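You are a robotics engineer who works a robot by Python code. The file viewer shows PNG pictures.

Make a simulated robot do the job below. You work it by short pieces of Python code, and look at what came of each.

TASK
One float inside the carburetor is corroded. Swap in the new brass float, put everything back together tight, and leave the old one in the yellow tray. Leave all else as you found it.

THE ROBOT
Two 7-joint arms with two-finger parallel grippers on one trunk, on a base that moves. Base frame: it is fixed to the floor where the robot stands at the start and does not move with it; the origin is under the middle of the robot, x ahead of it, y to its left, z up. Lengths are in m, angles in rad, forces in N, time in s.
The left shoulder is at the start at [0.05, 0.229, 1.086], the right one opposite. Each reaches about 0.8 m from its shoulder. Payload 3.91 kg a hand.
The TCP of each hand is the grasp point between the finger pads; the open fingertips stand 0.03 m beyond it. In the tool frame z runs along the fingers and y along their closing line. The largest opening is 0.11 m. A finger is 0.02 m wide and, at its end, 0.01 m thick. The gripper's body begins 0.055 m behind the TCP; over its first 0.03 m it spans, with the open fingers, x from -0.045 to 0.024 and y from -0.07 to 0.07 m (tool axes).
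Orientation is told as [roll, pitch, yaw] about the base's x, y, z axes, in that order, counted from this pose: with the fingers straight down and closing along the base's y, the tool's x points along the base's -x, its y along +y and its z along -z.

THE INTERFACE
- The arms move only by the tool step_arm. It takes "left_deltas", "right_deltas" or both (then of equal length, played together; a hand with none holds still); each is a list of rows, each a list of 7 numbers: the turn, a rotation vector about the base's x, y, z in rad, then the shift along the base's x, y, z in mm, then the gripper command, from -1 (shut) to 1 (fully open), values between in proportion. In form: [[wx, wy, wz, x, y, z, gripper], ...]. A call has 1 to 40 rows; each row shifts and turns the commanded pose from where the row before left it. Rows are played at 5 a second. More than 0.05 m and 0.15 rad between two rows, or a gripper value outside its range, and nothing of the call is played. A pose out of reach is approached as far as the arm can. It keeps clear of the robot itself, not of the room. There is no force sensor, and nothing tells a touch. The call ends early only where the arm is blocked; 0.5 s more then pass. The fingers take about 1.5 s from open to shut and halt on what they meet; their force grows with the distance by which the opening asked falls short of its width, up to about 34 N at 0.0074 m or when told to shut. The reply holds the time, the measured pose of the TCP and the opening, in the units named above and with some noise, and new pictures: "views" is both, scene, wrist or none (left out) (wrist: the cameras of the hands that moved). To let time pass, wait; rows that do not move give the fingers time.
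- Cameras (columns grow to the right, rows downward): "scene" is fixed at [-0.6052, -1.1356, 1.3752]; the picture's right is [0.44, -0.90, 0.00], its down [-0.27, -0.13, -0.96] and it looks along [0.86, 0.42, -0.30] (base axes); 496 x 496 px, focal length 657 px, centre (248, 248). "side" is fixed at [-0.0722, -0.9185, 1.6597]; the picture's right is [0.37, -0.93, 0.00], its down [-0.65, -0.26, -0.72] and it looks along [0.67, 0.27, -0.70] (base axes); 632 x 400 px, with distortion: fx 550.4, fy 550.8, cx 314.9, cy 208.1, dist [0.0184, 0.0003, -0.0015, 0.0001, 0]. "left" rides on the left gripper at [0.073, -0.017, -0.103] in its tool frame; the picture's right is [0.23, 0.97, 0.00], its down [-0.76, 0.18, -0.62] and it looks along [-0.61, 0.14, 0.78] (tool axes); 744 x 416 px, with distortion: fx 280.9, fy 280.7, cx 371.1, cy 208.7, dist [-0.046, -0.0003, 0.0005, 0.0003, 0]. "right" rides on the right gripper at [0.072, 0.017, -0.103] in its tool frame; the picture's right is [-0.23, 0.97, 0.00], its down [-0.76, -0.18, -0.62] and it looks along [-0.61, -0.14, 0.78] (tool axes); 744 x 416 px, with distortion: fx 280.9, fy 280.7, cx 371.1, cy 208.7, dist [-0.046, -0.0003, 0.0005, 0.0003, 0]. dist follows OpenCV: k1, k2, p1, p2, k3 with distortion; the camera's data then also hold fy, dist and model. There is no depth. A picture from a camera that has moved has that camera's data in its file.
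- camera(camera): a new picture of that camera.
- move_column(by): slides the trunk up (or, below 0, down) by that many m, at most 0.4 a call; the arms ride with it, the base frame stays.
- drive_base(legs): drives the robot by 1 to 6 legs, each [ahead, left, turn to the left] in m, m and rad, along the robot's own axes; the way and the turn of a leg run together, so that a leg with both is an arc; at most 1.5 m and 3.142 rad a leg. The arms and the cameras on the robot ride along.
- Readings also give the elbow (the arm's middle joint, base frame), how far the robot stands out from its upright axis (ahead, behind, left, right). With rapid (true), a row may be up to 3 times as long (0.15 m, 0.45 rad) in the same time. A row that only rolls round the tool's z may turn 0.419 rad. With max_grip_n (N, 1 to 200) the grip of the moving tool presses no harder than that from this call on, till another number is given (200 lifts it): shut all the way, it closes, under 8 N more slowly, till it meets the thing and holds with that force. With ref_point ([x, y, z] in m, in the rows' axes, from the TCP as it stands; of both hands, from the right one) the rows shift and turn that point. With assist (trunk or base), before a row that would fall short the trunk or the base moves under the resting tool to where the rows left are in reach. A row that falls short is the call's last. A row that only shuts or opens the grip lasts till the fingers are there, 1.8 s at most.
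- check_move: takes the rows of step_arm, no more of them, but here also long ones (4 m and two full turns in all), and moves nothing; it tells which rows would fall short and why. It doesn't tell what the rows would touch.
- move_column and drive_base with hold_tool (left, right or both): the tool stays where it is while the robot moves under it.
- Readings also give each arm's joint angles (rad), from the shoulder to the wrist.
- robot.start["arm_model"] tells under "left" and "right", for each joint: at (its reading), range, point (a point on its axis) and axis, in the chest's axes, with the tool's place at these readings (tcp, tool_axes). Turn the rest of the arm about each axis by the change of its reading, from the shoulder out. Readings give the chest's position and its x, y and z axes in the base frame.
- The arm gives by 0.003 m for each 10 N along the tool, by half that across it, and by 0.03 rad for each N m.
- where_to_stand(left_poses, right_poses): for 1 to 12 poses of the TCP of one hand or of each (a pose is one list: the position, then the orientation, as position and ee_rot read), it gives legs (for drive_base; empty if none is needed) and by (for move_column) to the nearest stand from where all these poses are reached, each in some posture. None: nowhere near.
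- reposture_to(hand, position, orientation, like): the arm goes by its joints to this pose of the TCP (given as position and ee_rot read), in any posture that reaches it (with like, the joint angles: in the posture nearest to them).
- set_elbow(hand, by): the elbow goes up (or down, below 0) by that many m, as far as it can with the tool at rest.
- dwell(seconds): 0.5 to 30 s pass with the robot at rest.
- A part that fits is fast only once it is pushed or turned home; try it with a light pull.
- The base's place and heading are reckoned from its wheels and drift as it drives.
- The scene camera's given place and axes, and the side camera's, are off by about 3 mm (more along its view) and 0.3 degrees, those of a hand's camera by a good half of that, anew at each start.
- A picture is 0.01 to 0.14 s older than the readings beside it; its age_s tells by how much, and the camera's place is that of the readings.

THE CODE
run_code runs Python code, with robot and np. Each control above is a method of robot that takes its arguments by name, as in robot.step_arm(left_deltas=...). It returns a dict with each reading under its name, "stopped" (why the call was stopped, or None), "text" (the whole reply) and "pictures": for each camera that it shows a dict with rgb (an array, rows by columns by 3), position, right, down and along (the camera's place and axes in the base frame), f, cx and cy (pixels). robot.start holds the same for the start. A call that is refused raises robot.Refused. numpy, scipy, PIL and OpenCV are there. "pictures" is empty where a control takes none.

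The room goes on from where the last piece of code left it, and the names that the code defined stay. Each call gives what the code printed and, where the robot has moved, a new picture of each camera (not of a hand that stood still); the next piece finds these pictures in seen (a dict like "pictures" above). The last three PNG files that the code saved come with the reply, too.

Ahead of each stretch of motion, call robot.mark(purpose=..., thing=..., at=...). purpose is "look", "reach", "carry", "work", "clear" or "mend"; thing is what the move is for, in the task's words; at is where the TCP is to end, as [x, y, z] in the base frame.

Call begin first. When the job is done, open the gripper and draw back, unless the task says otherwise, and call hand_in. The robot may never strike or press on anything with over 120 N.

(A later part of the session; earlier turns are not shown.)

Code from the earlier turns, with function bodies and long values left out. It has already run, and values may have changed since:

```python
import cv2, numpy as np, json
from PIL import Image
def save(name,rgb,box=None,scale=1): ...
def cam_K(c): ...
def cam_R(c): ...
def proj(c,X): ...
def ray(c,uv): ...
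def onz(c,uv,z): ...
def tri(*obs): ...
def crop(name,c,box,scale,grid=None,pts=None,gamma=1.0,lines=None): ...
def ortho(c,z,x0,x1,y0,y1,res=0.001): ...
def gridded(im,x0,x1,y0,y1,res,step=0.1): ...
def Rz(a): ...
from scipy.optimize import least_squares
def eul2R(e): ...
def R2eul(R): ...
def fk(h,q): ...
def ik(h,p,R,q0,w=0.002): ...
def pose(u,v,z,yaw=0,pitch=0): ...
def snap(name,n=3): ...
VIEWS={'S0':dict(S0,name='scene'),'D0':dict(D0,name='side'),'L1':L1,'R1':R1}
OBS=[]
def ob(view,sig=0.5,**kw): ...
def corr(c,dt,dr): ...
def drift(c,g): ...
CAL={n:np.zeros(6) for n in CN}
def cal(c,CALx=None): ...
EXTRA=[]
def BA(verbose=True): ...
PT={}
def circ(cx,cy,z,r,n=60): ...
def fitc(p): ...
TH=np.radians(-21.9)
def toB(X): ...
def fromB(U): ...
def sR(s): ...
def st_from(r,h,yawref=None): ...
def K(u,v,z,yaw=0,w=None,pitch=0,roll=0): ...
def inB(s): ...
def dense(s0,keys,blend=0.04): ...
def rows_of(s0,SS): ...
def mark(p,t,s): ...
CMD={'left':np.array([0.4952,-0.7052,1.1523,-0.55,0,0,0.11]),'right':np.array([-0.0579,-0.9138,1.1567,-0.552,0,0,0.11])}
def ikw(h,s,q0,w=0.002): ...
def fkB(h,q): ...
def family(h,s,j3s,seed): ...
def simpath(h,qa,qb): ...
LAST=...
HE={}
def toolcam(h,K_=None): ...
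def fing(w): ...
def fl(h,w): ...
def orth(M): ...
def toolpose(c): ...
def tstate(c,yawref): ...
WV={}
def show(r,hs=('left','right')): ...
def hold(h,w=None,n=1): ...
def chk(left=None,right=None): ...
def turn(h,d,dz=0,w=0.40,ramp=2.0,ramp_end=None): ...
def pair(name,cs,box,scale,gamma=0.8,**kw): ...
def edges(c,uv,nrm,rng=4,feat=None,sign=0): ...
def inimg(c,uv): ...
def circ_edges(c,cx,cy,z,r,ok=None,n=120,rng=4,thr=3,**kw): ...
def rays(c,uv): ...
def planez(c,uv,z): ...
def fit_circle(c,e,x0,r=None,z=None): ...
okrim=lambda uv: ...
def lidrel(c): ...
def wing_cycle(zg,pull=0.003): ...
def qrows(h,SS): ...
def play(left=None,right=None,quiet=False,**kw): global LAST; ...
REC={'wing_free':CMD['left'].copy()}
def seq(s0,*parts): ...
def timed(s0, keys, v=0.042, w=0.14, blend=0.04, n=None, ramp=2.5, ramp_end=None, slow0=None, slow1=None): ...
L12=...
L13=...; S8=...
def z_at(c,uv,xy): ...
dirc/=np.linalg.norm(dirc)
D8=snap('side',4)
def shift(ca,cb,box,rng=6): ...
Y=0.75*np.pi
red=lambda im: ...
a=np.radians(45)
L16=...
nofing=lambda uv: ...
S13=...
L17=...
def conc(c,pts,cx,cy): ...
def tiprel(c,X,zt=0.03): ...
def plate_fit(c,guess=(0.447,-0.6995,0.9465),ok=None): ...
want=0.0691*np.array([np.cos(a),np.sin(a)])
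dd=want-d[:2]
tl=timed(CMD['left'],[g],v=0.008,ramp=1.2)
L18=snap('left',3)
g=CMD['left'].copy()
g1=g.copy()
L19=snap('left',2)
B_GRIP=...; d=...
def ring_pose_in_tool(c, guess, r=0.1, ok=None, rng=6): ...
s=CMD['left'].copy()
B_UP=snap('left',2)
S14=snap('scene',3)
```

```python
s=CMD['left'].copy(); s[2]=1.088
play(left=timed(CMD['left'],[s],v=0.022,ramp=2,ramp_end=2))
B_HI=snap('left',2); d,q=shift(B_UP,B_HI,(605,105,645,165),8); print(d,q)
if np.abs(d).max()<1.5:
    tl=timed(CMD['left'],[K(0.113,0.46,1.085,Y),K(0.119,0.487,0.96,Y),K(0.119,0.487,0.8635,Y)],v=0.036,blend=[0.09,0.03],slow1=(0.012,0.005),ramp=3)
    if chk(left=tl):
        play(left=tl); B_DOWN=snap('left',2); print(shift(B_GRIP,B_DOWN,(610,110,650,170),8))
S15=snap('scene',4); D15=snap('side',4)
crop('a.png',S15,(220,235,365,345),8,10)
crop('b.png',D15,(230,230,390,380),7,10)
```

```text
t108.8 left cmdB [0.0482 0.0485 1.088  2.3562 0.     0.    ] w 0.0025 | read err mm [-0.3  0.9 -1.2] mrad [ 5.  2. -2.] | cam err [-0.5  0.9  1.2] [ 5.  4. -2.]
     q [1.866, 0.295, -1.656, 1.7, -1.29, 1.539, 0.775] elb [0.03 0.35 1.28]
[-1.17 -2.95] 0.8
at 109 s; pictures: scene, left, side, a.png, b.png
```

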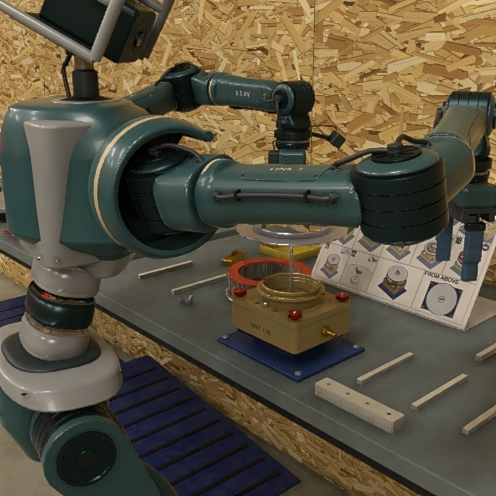

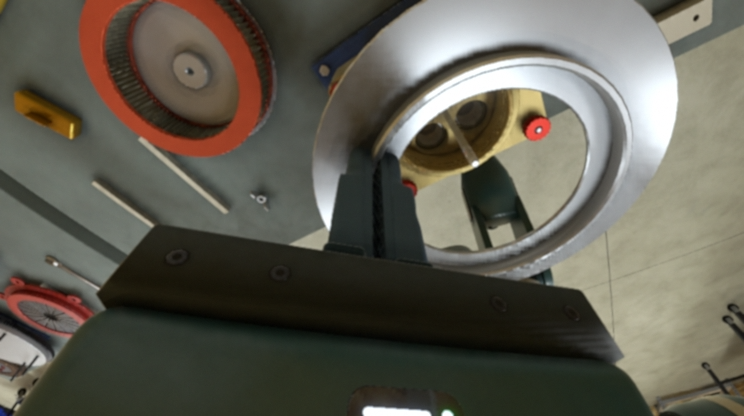

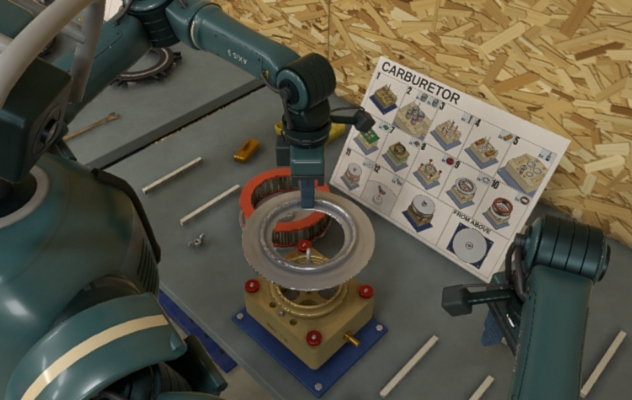

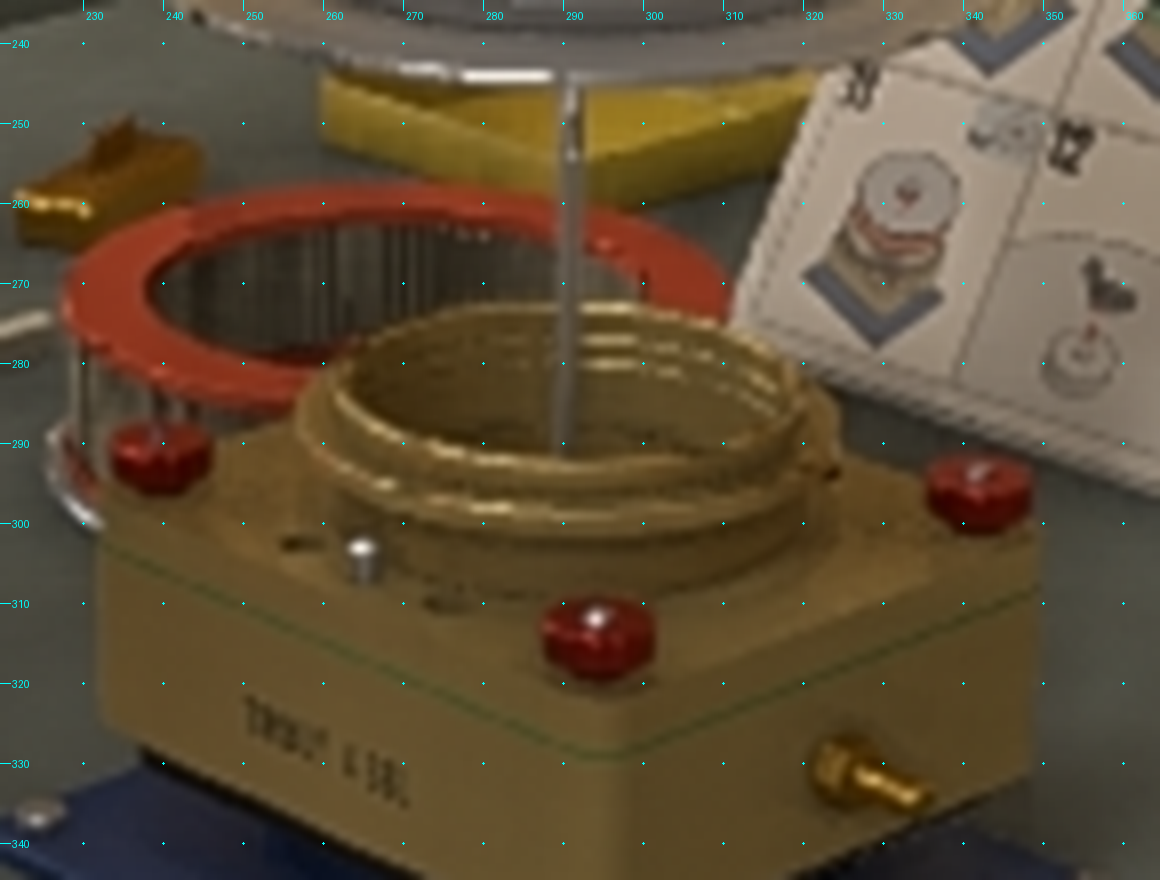

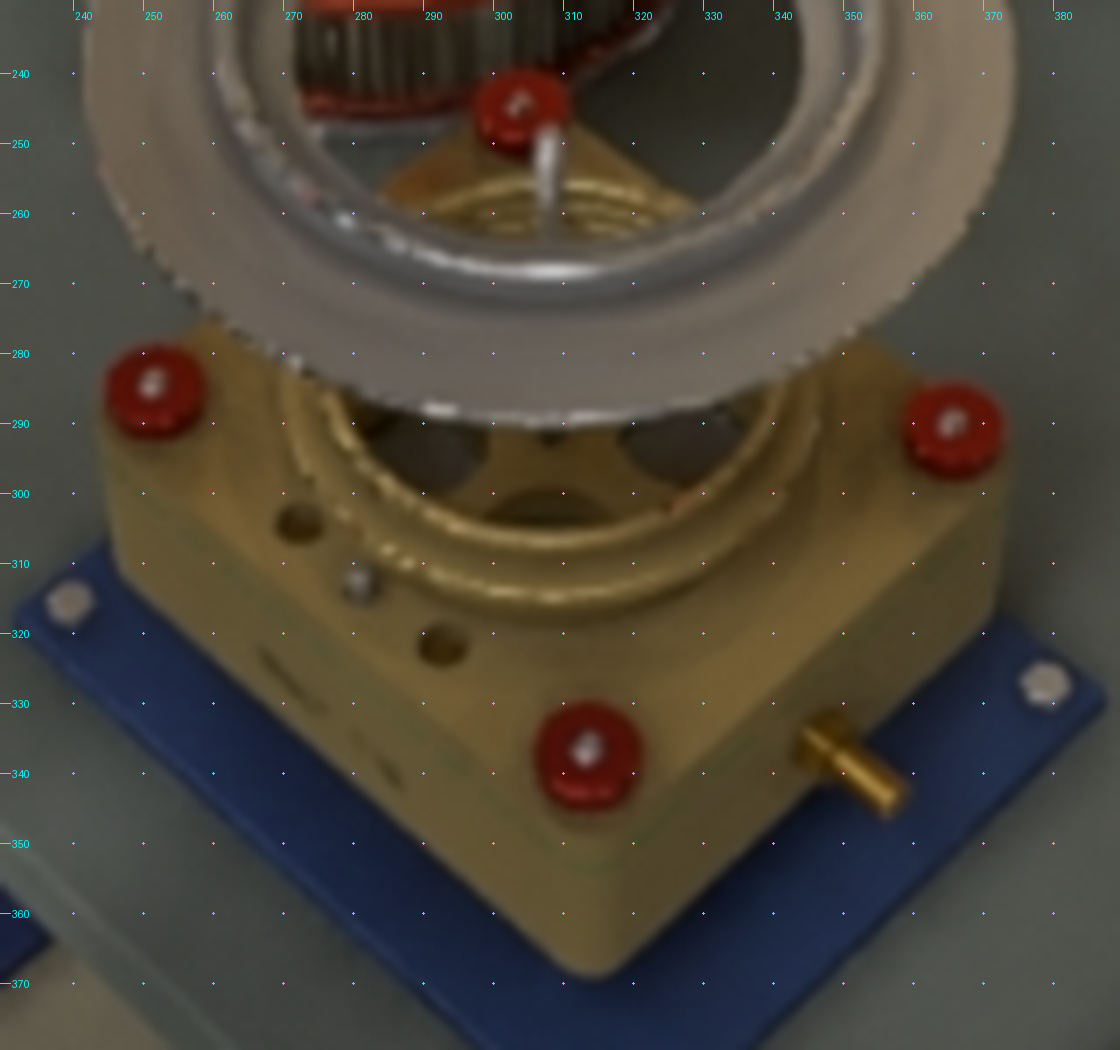

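```python
for c in (B_GRIP,B_UP,B_HI):
    e,s_=edges(c,np.array([[678.,100],[670,140],[665,45]]),np.array([[1,0.],[.95,.3],[.9,-.43]]),8); print(e.round(1).ravel())
tl=timed(CMD['left'],[K(0.113,0.46,1.085,Y),K(0.119,0.487,0.96,Y),K(0.119,0.487,0.8635,Y)],v=0.036,blend=[0.09,0.03],slow1=(0.012,0.005),ramp=3)
if chk(left=tl):
    play(left=tl); B_DOWN=snap('left',2)
    e,s_=edges(B_DOWN,np.array([[678.,100],[670,140],[665,45]]),np.array([[1,0.],[.95,.3],[.9,-.43]]),8); print(e.round(1).ravel())
S15=snap('scene',4); D15=snap('side',4)
crop('a.png',S15,(120,235,260,315),8,10)
crop('b.png',D15,(230,230,390,380),7,10)
```

```text
[681.4 100.  674.7 141.5 670.5  42.4]
[677.8 100.  669.9 140.  668.2  43.5]
[677.5 100.  669.4 139.8 666.9  44.1]
t113.6 left cmdB [0.119  0.487  0.8635 2.3562 0.     0.    ] w 0.0025 | read err mm [0.8 0.2 1.7] mrad [2. 2. 2.] | cam err [-0.1  0.3  2.4] [4. 3. 2.]
     q [1.492, 1.314, -1.927, 1.634, -1.618, 1.141, -0.278] elb [-0.13  0.6   1.18]
[681.1 100.  673.4 141.1 670.3  42.5]
at 114 s; pictures: scene, left, side, a.png, b.png
```

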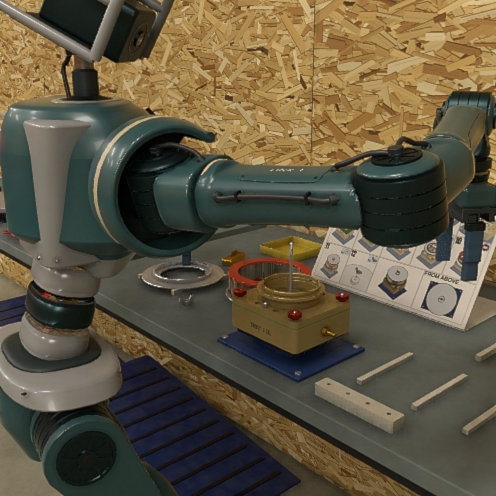

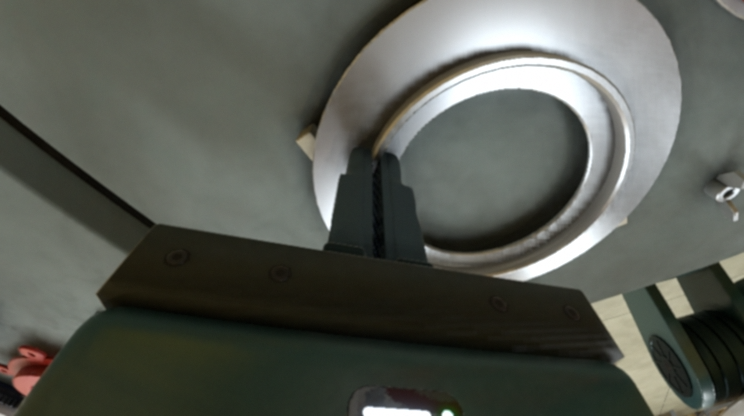

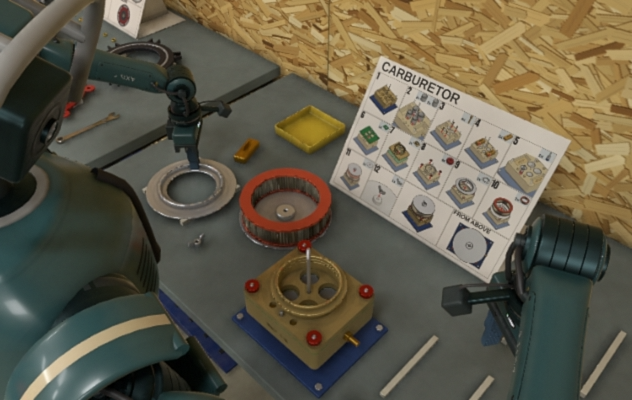

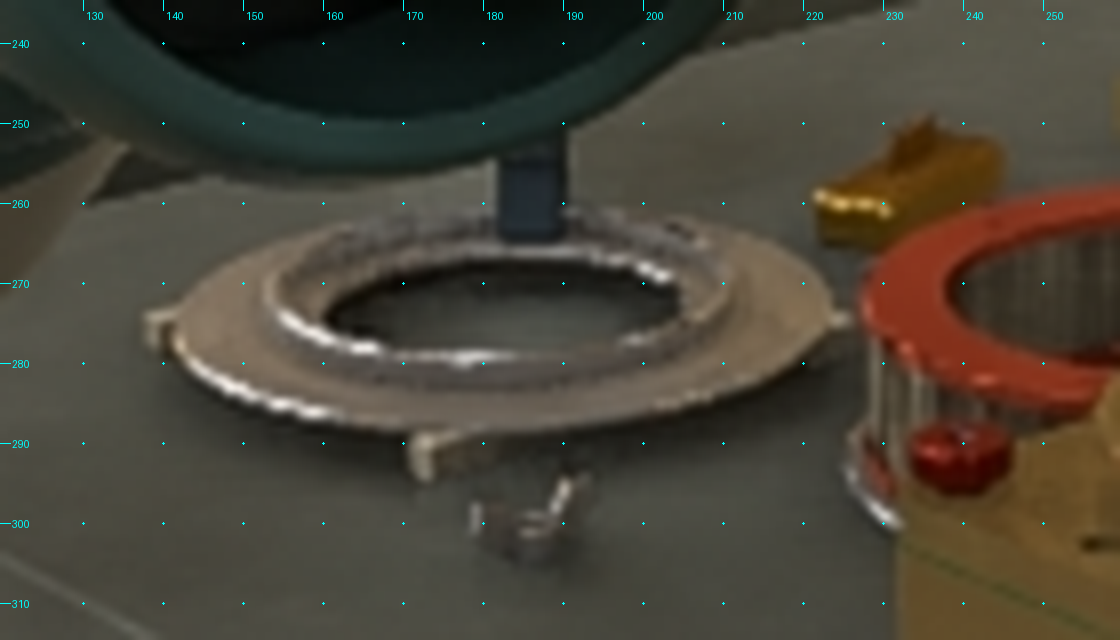

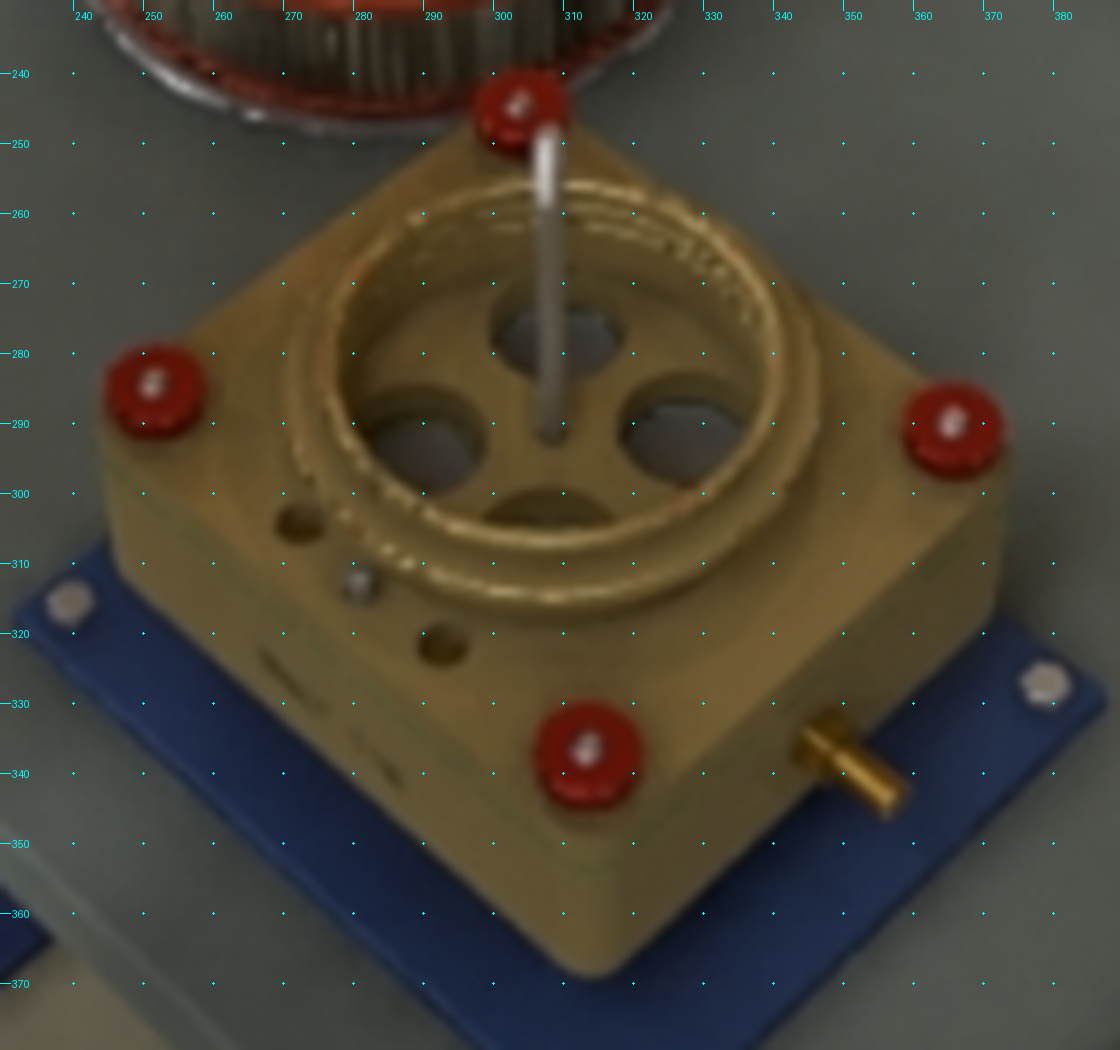

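```python
cS,cD=cal(S15),cal(D15)
for nm,a_,b_ in [('FL',(239.5,288.3),(251.5,284.2)),('FR',(294.2,311.5),(313.5,336.3)),('BR',(342,293.3),(365.7,289.7))]:
    X,e=tri((cS,a_),(cD,b_)); print(nm,toB(X),e)
print('BL',toB(onz(cD,(303.8,244.3),0.934)))
print('horn top at front corner',z_at(cS,(294,321.3),fromB([-0.0735,-0.0835,0])),'gasket',z_at(cS,(294,329),fromB([-0.0735,-0.0835,0])))
NF=fromB([-0.064,-0.0742,0])[:2]
print('nut bottom',z_at(cS,(294.2,319.6),NF+dirc*0.011),'nut top back',z_at(cS,(294.2,309.4),NF-dirc*0.012))
# hand camera, seen side-on
p,Rt=toolpose(L13)
for uv in [(366,163),(371,160),(358,156),(376,152),(368,141)]:
    pass
def tool_xz(c,uv,p,Rt,y=-0.017):
    o,v=ray(c,uv); o=Rt.T@(o-p); v=Rt.T@v; return o+v*(y-o[1])/v[1]
lens=p+Rt@HE['left'][0]
cube=[lens+Rt@(HE['left'][1].T@np.array([sx*.012,sy*.012,sz])) for sx in(-1,1) for sy in(-1,1) for sz in(0,-.024)]
crop('a.png',D8,(325,125,395,185),13,10,pts=np.r_[proj(cal(D8),cube),[proj(cal(D8),lens)]],gamma=0.6)
cube=[lens+Rt@(HE['left'][1].T@np.array([sx*.012,sy*.012,sz])) for sx in(-1,1) for sy in(-1,1) for sz in(0,-.024)]
crop('b.png',S8,(300,120,360,170),15,10,pts=np.r_[proj(cal(S8),cube),[proj(cal(S8),lens)]],gamma=0.6)
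```

```text
FL [-0.0636  0.069   0.9352] [array([-0.1, -0. ]), array([0.1, 0. ])]
FR [-0.0631 -0.0733  0.9333] [array([0., 0.]), array([-0.,  0.])]
BR [ 0.06   -0.074   0.9345] [array([-0.1,  0. ]), array([ 0.1, -0. ])]
BL [0.0605 0.0702 0.934 ]
horn top at front corner 0.9215740796206282 gasket 0.9073626548709115
nut bottom 0.9237012443619508 nut top back 0.9327042945100588
at 114 s; pictures: a.png, b.png
```

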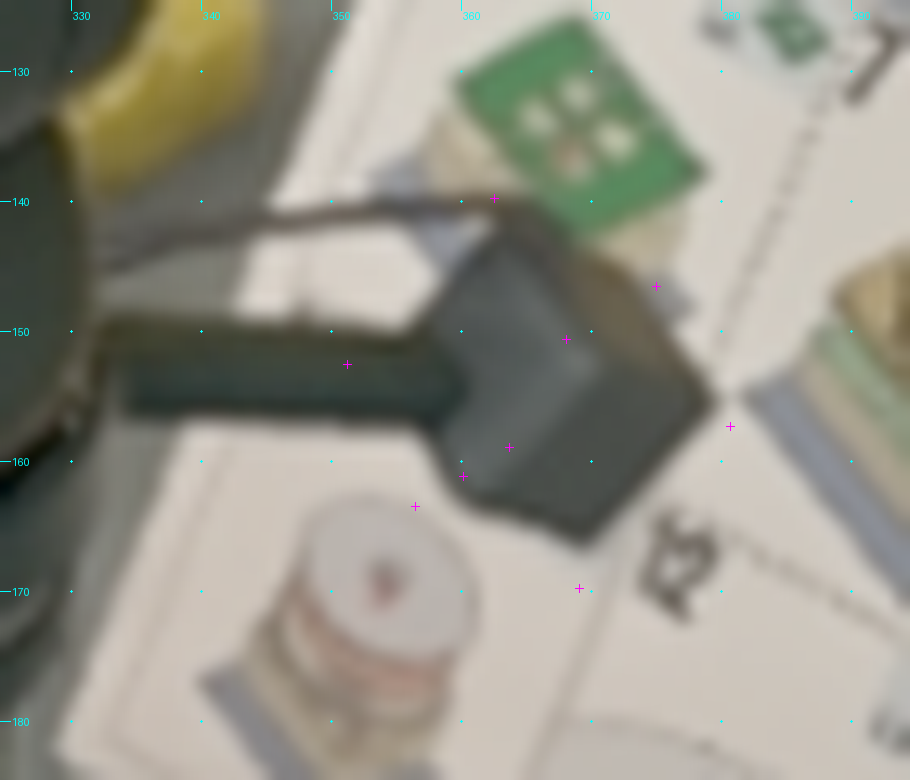

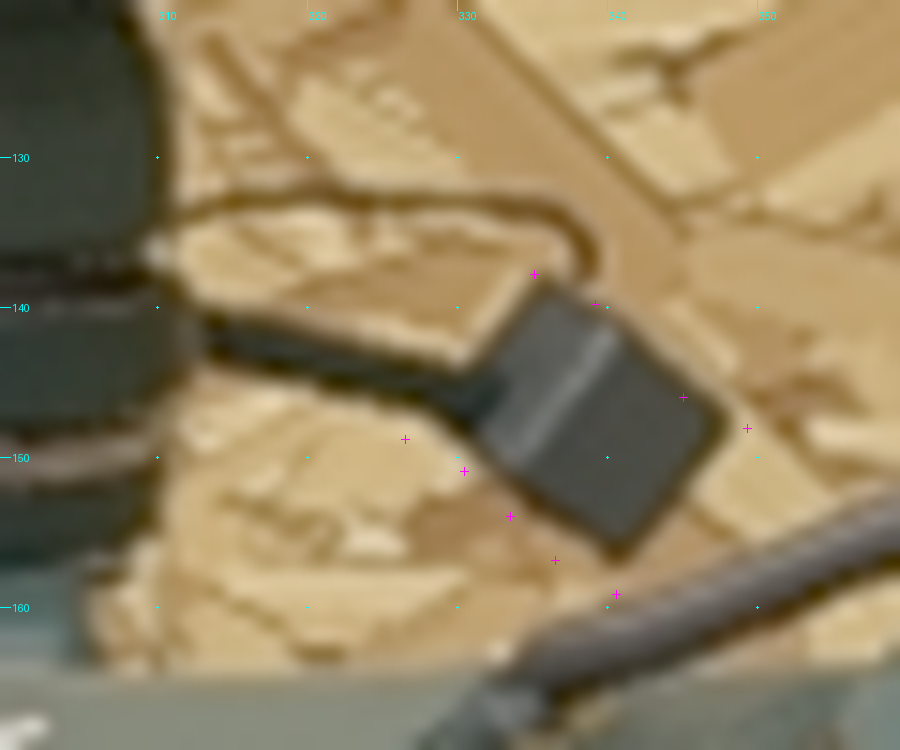

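```python
mark('clear','air cleaner base',K(0.119,0.487,0.95))
play(left=hold('left',0.014)); REC['base_rest']=CMD['left'].copy(); B_REST=snap('left',2)
CH=np.array(LAST['chest position']); CR=np.array(LAST['chest axes']).T
NUT={'BL':np.array([0.0615,0.0715]),'FL':np.array([-0.0625,0.0715]),'FR':np.array([-0.0625,-0.072]),'BR':np.array([0.0615,-0.072])}
for k,(u,v) in NUT.items():
    print(k); family('left',K(u,v,0.952,np.pi/2),[-1.6,-1.85,-2.1],[1.7,0.3,-1.8,1.7,-1.4,1.35,0])
u,v=NUT['BL']; Y0=np.radians(-70)
tl=timed(CMD['left'],[K(0.119,0.487,0.93,Y,0.014),K(0.10,0.36,1.01,Y-1.1,0.036),K(u,v+0.01,1.02,Y0+0.15),K(u,v,0.975,Y0)],w=0.28,blend=[0.03,0.05,0.02],slow0=(0.008,0.01))
print(len(tl))
if chk(left=tl):
    mark('reach','red nut, back left',K(u,v,0.952)); play(left=tl,rapid=True)
    N0=snap('left',3); crop('a.png',N0,(310,80,440,210),8,10)
```

```text
t114.6 left cmdB [0.119  0.487  0.8635 2.3562 0.     0.    ] w 0.0135 | read err mm [ 0.5 -0.4  0.1] mrad [ 2. -0.  1.] | cam err [-0.7 -0.2  1. ] [6. 0. 4.]
     q [1.491, 1.312, -1.927, 1.635, -1.621, 1.14, -0.276] elb [-0.13  0.6   1.18]
BL
left [ 1.4528  0.3733 -1.6     1.7375 -1.6907  1.5177 -0.0323] elbow [0.032  0.3701 1.1603]
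left [ 1.6635  0.3426 -1.85    1.7376 -1.5233  1.312  -0.0248] elbow [0.0344 0.3612 1.2178]
left [ 1.8695  0.2581 -2.1     1.7376 -1.3301  1.0935 -0.0587] elbow [0.0264 0.3386 1.2755]
FL
left [ 1.3933  0.3301 -1.6     2.1114 -1.759   1.5826  0.3814] elbow [0.031  0.3573 1.1422]
left [ 1.6743  0.2882 -1.85    2.1114 -1.6135  1.3054  0.4137] elbow [0.0355 0.3444 1.2215]
left [ 1.9615  0.1677 -2.1     2.1115 -1.4388  0.9922  0.3983] elbow [0.0173 0.312  1.3038]
FR
left [ 1.4121 -0.1229 -1.6     1.5975 -1.7281  1.565   0.3219] elbow [0.0137 0.2188 1.1468]
left [ 1.699  -0.1673 -1.85    1.5976 -1.4463  1.2687  0.3267] elbow [0.0109 0.2063 1.2288]
left [ 1.9935 -0.2908 -2.1     1.5976 -1.0915  0.9611  0.2205] elbow [-0.0248  0.177   1.3062]
BR
left [ 1.4582 -0.1009 -1.6     1.2163 -1.6692  1.5151 -0.0796] elbow [0.0179 0.2249 1.1606]
left [ 1.6404 -0.1291 -1.85    1.2164 -1.4013  1.3261 -0.0864] elbow [0.0167 0.2171 1.2114]
left [ 1.8163 -0.2035 -2.1     1.2164 -1.1049  1.141  -0.1509] elbow [0.0023 0.1986 1.2588]
19
t118.9 left cmdB [ 0.0615  0.0715  0.975  -1.2217  0.      0.    ] w 0.0361 | read err mm [ 0.6  0.9 -0.2] mrad [-3. -2.  1.] | cam err [-0.3  0.3 -0.4] [-4. -5. -2.]
     q [1.634, 0.363, -1.737, 1.751, -1.538, 1.421, -2.817] elb [0.03 0.37 1.21]
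at 119 s; pictures: scene, left, side, a.png
```

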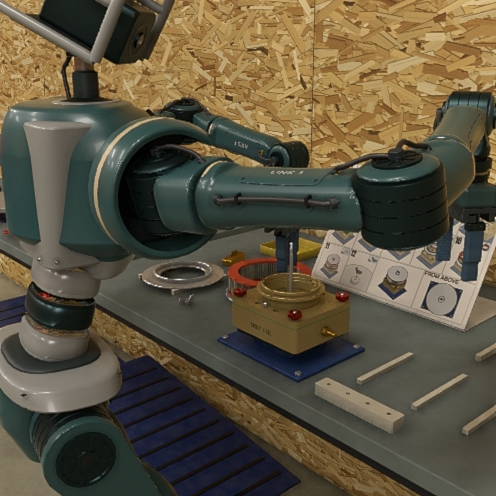

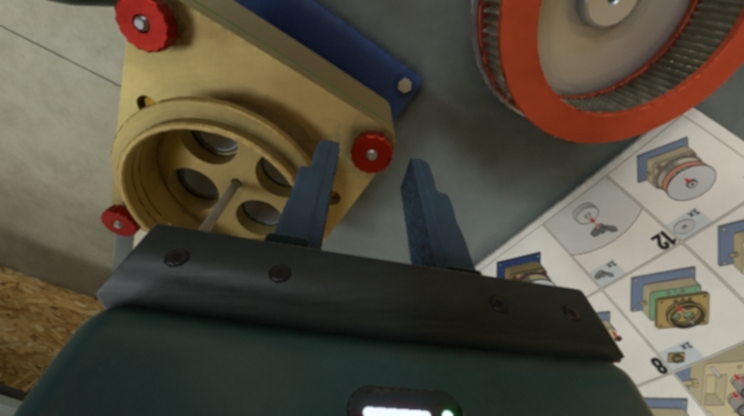

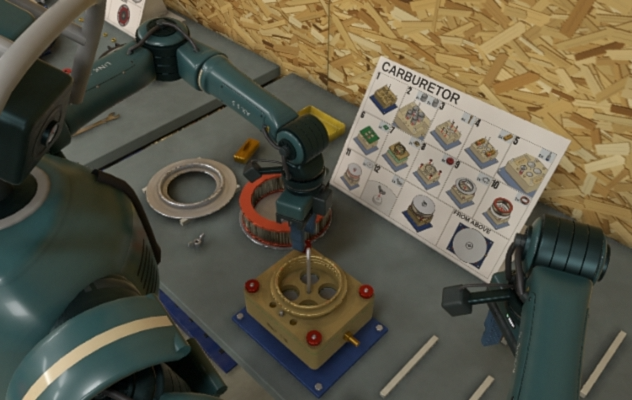

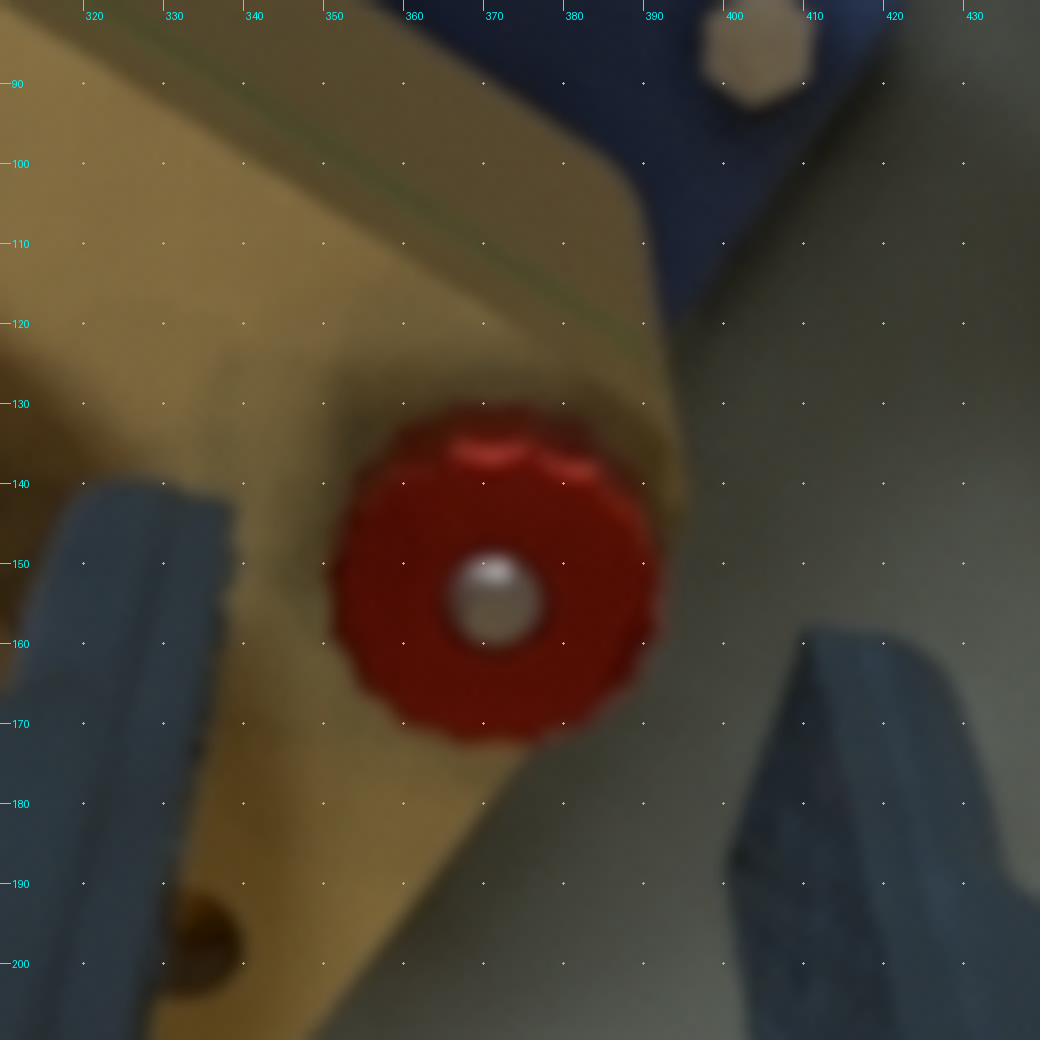

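```python
def tiles(name,items,half=20,scale=8,gamma=0.8,cols=3):
    ims=[]
    for c,uv in items:
        u,v=int(round(uv[0])),int(round(uv[1])); crop('tmp.bmp',c,(u-half,v-half,u+half,v+half),scale,5 if half<=15 else 10,pts=[uv],gamma=gamma); ims.append(np.array(Image.open('tmp.bmp')))
    while len(ims)%cols: ims.append(np.zeros_like(ims[0]))
    Image.fromarray(np.concatenate([np.concatenate(ims[i:i+cols],1) for i in range(0,len(ims),cols)],0)).save(name)
SP=lambda k,z=0.9345:fromB([*NUT[k],z])
tiles('a.png',[(N0,proj(cal(N0),SP(k))) for k in ('BL','FL','FR')]+[(B_HI,proj(cal(B_HI),SP('FR'))),(N0,proj(cal(N0),fromB([-0.0005,-0.0002,0.919]))),(D15,proj(cal(D15),SP('BL')))],half=15,scale=13)
```

```text
at 119 s; pictures: a.png
```

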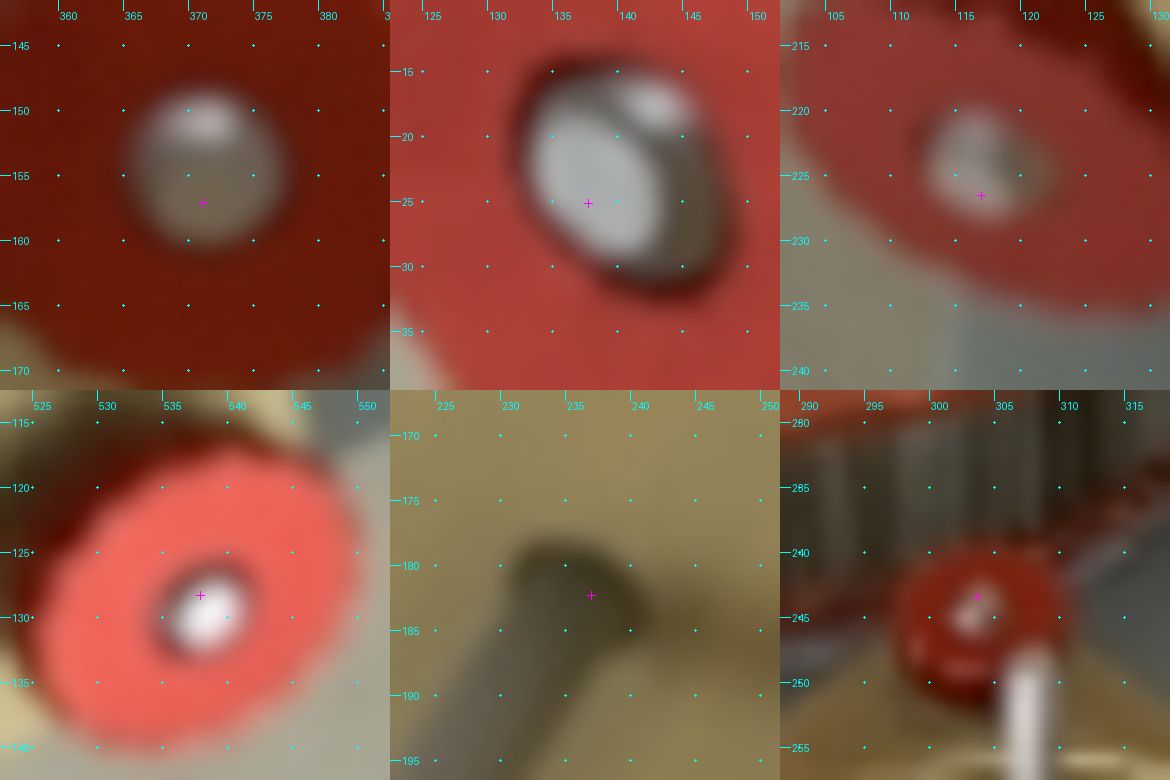

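```python
VIEWS.update(N0=N0,BHI=B_HI,L16=L16,L17=L17,L12=L12)
OBS[:]=[o for o in OBS if o[1]!='stud']
ob('N0',sBL=(371.3,156.6),sFL=(138.2,23.6),nutF=(116.2,224.9),foot=(236.3,182.7),boltB=(404.3,85.8))
ob('BHI',nutF=(538.7,129.8),boltB=(324.3,71))
ob('D0',sBL=(303.8,243.6),sFL=(251.5,283.7),sBR=(365.7,289.2),foot=(308,291.5),tip=(307.5,248.7))
ob('S0',sFL=(239.5,288.3),sBR=(342,293.3),tip=(290.6,242.6))
ob('L16',foot=(466.5,126.5),tip=(517.5,203),boltB=(332.8,82.2)); ob('L17',foot=(462.5,144.5),tip=(523.8,253.3),boltB=(312.8,90)); ob('L12',tip=(371.4,193.8)); ob('L1',tip=(358,40.3)); ob('L2',tip=(348.6,117.8))
EXTRA[1:]=[lambda K_,Pn:(lambda z:(z-z.mean())/0.0002)(np.array([Pn[k][2] for k in ('sBL','sFL','nutF','sBR')])),
 lambda K_,Pn:np.r_[(Pn['sBL']+Pn['nutF']-Pn['sFL']-Pn['sBR'])[:2]/0.0002,((Pn['sBL']+Pn['nutF'])/2-Pn['foot'])[:2]/0.0003,(Pn['tip']-Pn['foot'])[:2]/0.0002,(np.linalg.norm(Pn['sBL']-Pn['nutF'])-np.linalg.norm(Pn['sFL']-Pn['sBR']))/0.0002]]
PT.pop('stud',None); PT.setdefault('sBR',SP('BR')); BA(False)
print({k:(v*1000).round(1) for k,v in CAL.items()})
for k in ('sBL','sFL','nutF','sBR','foot','tip'): print(k,toB(PT[k]))
X=onz(cal(N0),(371.3,156.6),PT['sBL'][2]); d,_=tiprel(N0,X); print('stud seen',toB(X),'tip rel',d*1000)
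```

```text
{'scene': array([-0.5,  0. , -0.2, -5.6,  0.6,  2.3]), 'side': array([ 0.4, -0.8, -2.3, -1.8,  0.3, -4.2]), 'left': array([ 0.1, -0.4,  0.2,  3.3, -1.3,  0.8]), 'right': array([-0.4,  0.1,  0.5, -1.1,  0.5, -3.6]), 'g': array([0.9, 2.7, 3.6])}
sBL [0.0617 0.0714 0.9332]
sFL [-0.0628  0.0718  0.9332]
nutF [-0.0633 -0.0722  0.9331]
sBR [ 0.0612 -0.0725  0.9332]
foot [-0.0008 -0.0001  0.919 ]
tip [-0.0009 -0.0001  1.0276]
stud seen [0.0617 0.071  0.9332] tip rel [-0.6279  0.9226 11.3702]
at 119 s; pictures: none, as the robot has not moved
```

```python
CEN=np.array([-0.0008,-0.0003])
STUD={'BL':toB(PT['sBL'])[:2],'FL':toB(PT['sFL'])[:2],'FR':toB(PT['nutF'])[:2],'BR':toB(PT['sBR'])[:2]}
STROKE=np.radians(330)
def zmeas(h='left'): return 0.6*LAST[h+'_position'][2]+0.4*tstate(WV[h],CMD[h][3])[2]
def stroke(d,dz,h='left',w=0.41):
    z0=zmeas(h); play(**{h:turn(h,d,dz,w=w,ramp=1.5)}); z1=zmeas(h); print('   rise mm',round((z1-z0)*1000,1),'end err',round((z1-CMD[h][2])*1000,1)); return z1-z0
play(left=timed(CMD['left'],[K(0.0617,0.0707,0.962,Y0),K(0.0617,0.0707,0.9502,Y0)],v=0.008,ramp=1.2,blend=0)); N1=snap('left',2)
mark('work','red nut, back left (unscrew)',CMD['left'])
play(left=hold('left',0.0)); N2=snap('left',2)
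if 0.02<LAST['left_width']<0.028:
    stroke(STROKE,0.003); N3=snap('left',2)
    pair('a.png',[N1,N2,N3],(330,125,415,215),4.8)
```

```text
t120.1 left cmdB [ 0.0617  0.0707  0.9502 -1.2217  0.      0.    ] w 0.0361 | read err mm [ 0.9  1.8 -0.7] mrad [-1. -1. -1.] | cam err [-0.6 -0.4  0.3] [-1. -3. -2.]
     q [1.592, 0.353, -1.765, 1.735, -1.581, 1.386, -2.815] elb [0.03 0.36 1.2 ]
t120.9 left cmdB [ 0.0617  0.0707  0.9502 -1.2217  0.      0.    ] w 0.0237 | read err mm [ 1.2  1.9 -0.7] mrad [ 1. -2.  1.] | cam err [-0.4 -0.3  0.3] [-0. -3. -1.]
     q [1.592, 0.353, -1.765, 1.735, -1.581, 1.386, -2.813] elb [0.03 0.36 1.2 ]
t124.6 left cmdB [0.0617 0.0707 0.9532 4.5379 0.     0.    ] w 0.0237 | read err mm [ 0.8  0.8 -2.4] mrad [ 1. -1. -2.] | cam err [ 0.9  0.6 -1.6] [ 1. -1. -0.]
     q [1.576, 0.358, -1.745, 1.737, -1.595, 1.4, 2.948] elb [0.04 0.37 1.19]
   rise mm 1.2 end err -2.1
at 125 s; pictures: scene, left, side, a.png
```

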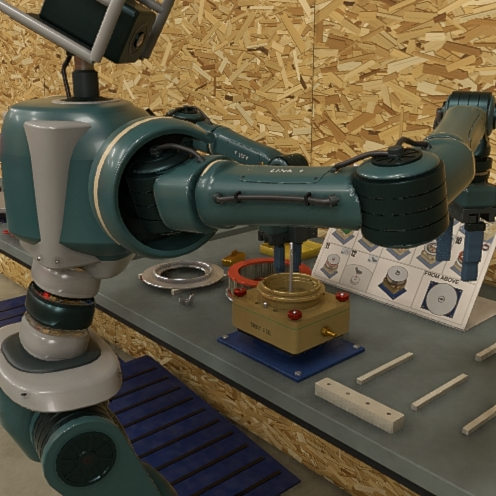

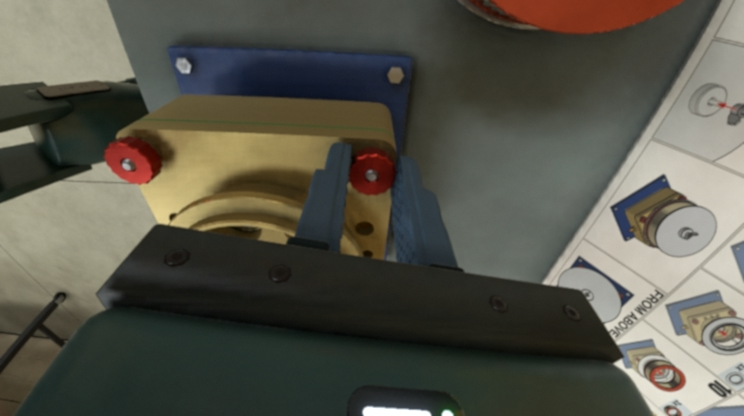

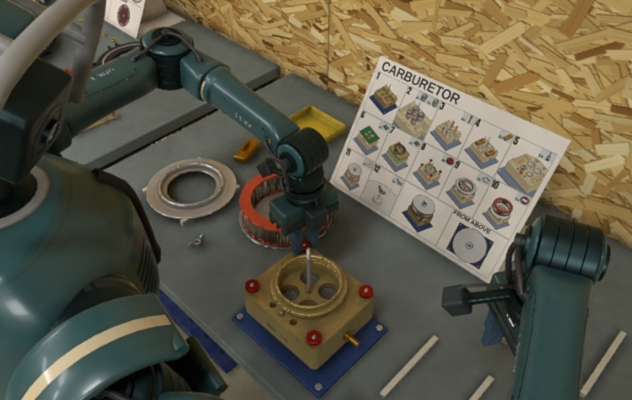

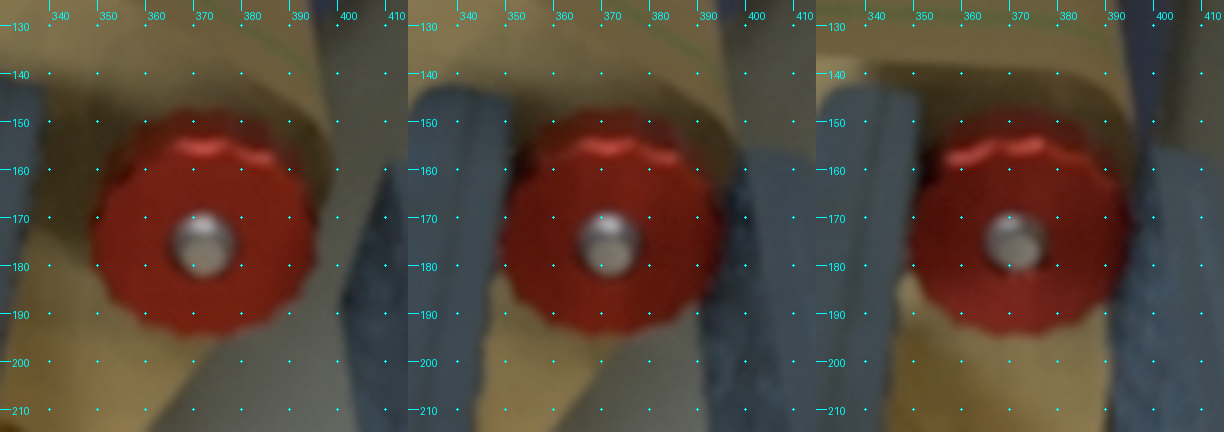

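```python
def unscrew(k0,zg0,kmax=7,pitch=0.00092,pull=0.0037):
    shots=[]
    for k in range(k0,kmax):
        play(left=hold('left',0.033),quiet=True)
        play(left=turn('left',-STROKE,zg0+pitch*k-CMD['left'][2],w=0.41,ramp=1.5),quiet=True)
        play(left=hold('left',0.0),quiet=True); a=WV['left']; w=LAST['left_width']
        if not 0.021<w<0.027: print('odd width',w); return k,shots,False
        d=stroke(STROKE,pull); shots.append(WV['left']); print('stroke',k+1,'nut shift in hand',shift(a,WV['left'],(355,184,390,200),4))
        if d>0.0024 and zmeas()-CMD['left'][2]>-0.0014: return k+1,shots,True
    return kmax,shots,False
n,shots,free=unscrew(1,0.9502); print(n,free)
pair('a.png',([N3]+shots)[-5:],(342,140,402,205),4.2)
```

```text
t132.8 left cmdB [0.0617 0.0707 0.9548 4.5379 0.     0.    ] w 0.0237 | read err mm [ 0.2  0.8 -3.3] mrad [-1.  2.  0.] | cam err [-0.  -0.4 -1.8] [-1.  3.  1.]
     q [1.499, 0.37, -1.663, 1.74, -1.656, 1.463, 2.943] elb [0.04 0.37 1.18]
   rise mm 1.0 end err -2.7
stroke 2 nut shift in hand (array([0.41, 0.04]), 0.92)
t141.0 left cmdB [0.0617 0.0707 0.9557 4.5379 0.     0.    ] w 0.0235 | read err mm [ 0.6  0.5 -2.9] mrad [-2.  3.  2.] | cam err [-0.1  1.6 -2.7] [-1.  1.  2.]
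     q [1.504, 0.37, -1.662, 1.742, -1.653, 1.464, 2.943] elb [0.04 0.37 1.17]
   rise mm 0.2 end err -2.8
stroke 3 nut shift in hand (array([0.43, 0.22]), 0.9)
t149.5 left cmdB [0.0617 0.0707 0.9567 4.5379 0.     0.    ] w 0.0236 | read err mm [ 1.1  0.2 -0.9] mrad [-1. -0. -1.] | cam err [-0.4  0.7 -0.9] [-0. -1. -1.]
     q [1.426, 0.37, -1.569, 1.735, -1.712, 1.543, 2.932] elb [0.03 0.37 1.16]
   rise mm 2.8 end err -0.9
stroke 4 nut shift in hand (array([0.14, 0.23]), 0.81)
4 True
at 149 s; pictures: scene, left, side, a.png
```

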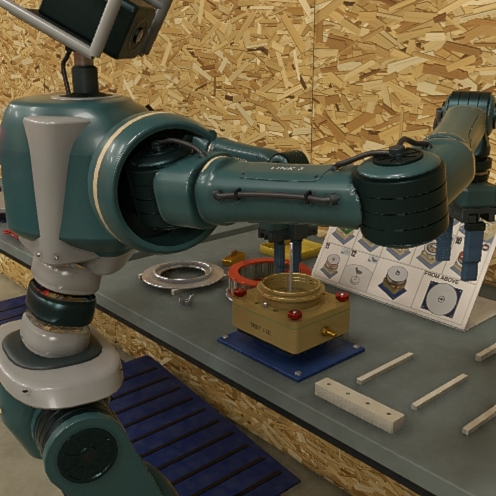

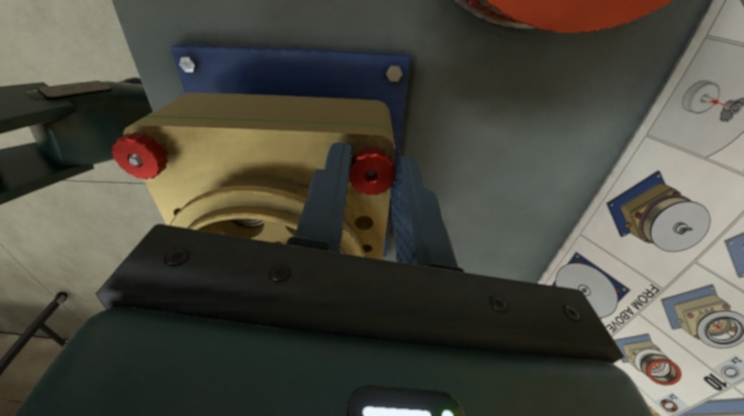

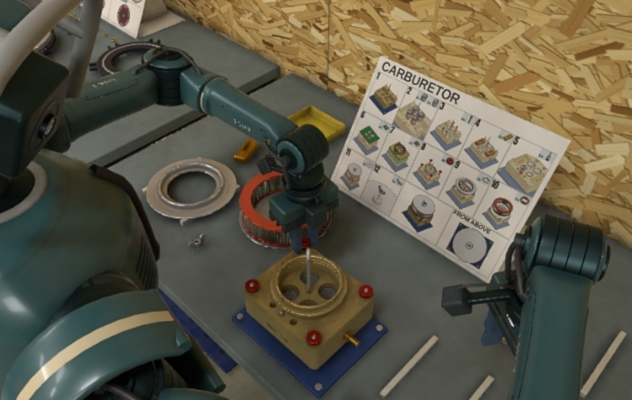

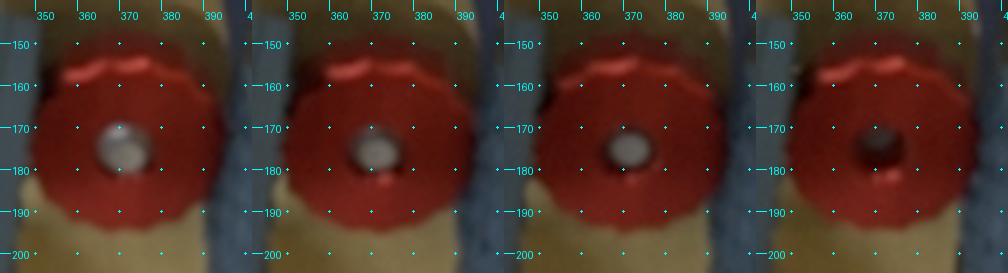

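```python
SPOT={'BL':(0.012,0.178),'FL':(0.0,0.237),'FR':(-0.048,0.178),'BR':(-0.06,0.237)}
NREC={}
def park(k,via=(),yaw=np.pi):
    s=inB(CMD['left']); NREC[k]={'free':CMD['left'].copy(),'inhand':snap('left',2)}
    u,v=SPOT[k]
    keys=[K(s[0],s[1],0.995 if not via else via[0][2],s[3])]+[K(*p) for p in via]+[K(u,v,0.985,yaw),K(u,v,0.8515,yaw)]
    tl=timed(CMD['left'],keys,w=0.2,blend=[0.02]+[0.04]*len(via)+[0.04],slow0=(0.011,0.007),slow1=(0.005,0.005))
    if not chk(left=tl): return False
    mark('carry','red nut '+k,tl[-1]); play(left=tl,rapid=True); c=snap('left',2); print('in hand',shift(NREC[k]['inhand'],c,(355,184,390,200),4))
    mark('clear','red nut '+k,K(u,v,0.95)); play(left=hold('left',0.036)); NREC[k]['rest']=CMD['left'].copy(); NREC[k]['restpic']=snap('left',2)
    print('on release',shift(c,NREC[k]['restpic'],(358,165,386,198),4))
    pair('a.png',[NREC[k]['inhand'],c,NREC[k]['restpic']],(330,125,415,215),4.8); return True
park('BL')
```

```text
t153.2 left cmdB [0.012  0.178  0.8515 3.1416 0.     0.    ] w 0.0236 | read err mm [-0.   1.1  1.1] mrad [ 6.  1. -1.] | cam err [0.2 2.1 0.3] [ 5.  1. -1.]
     q [1.241, 0.7, -1.737, 2.025, -1.97, 1.353, 1.564] elb [-0.01  0.47  1.12]
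in hand (array([-0.07,  0.24]), 0.45)
t153.8 left cmdB [0.012  0.178  0.8515 3.1416 0.     0.    ] w 0.0357 | read err mm [ 1.3  0.9 -1.7] mrad [ 6.  1. -1.] | cam err [-0.9  1.   0.9] [ 6.  1. -2.]
     q [1.239, 0.7, -1.738, 2.023, -1.972, 1.351, 1.562] elb [-0.01  0.47  1.12]
on release (array([-0.27,  1.14]), 0.93)
at 154 s; pictures: scene, left, side, a.png
```

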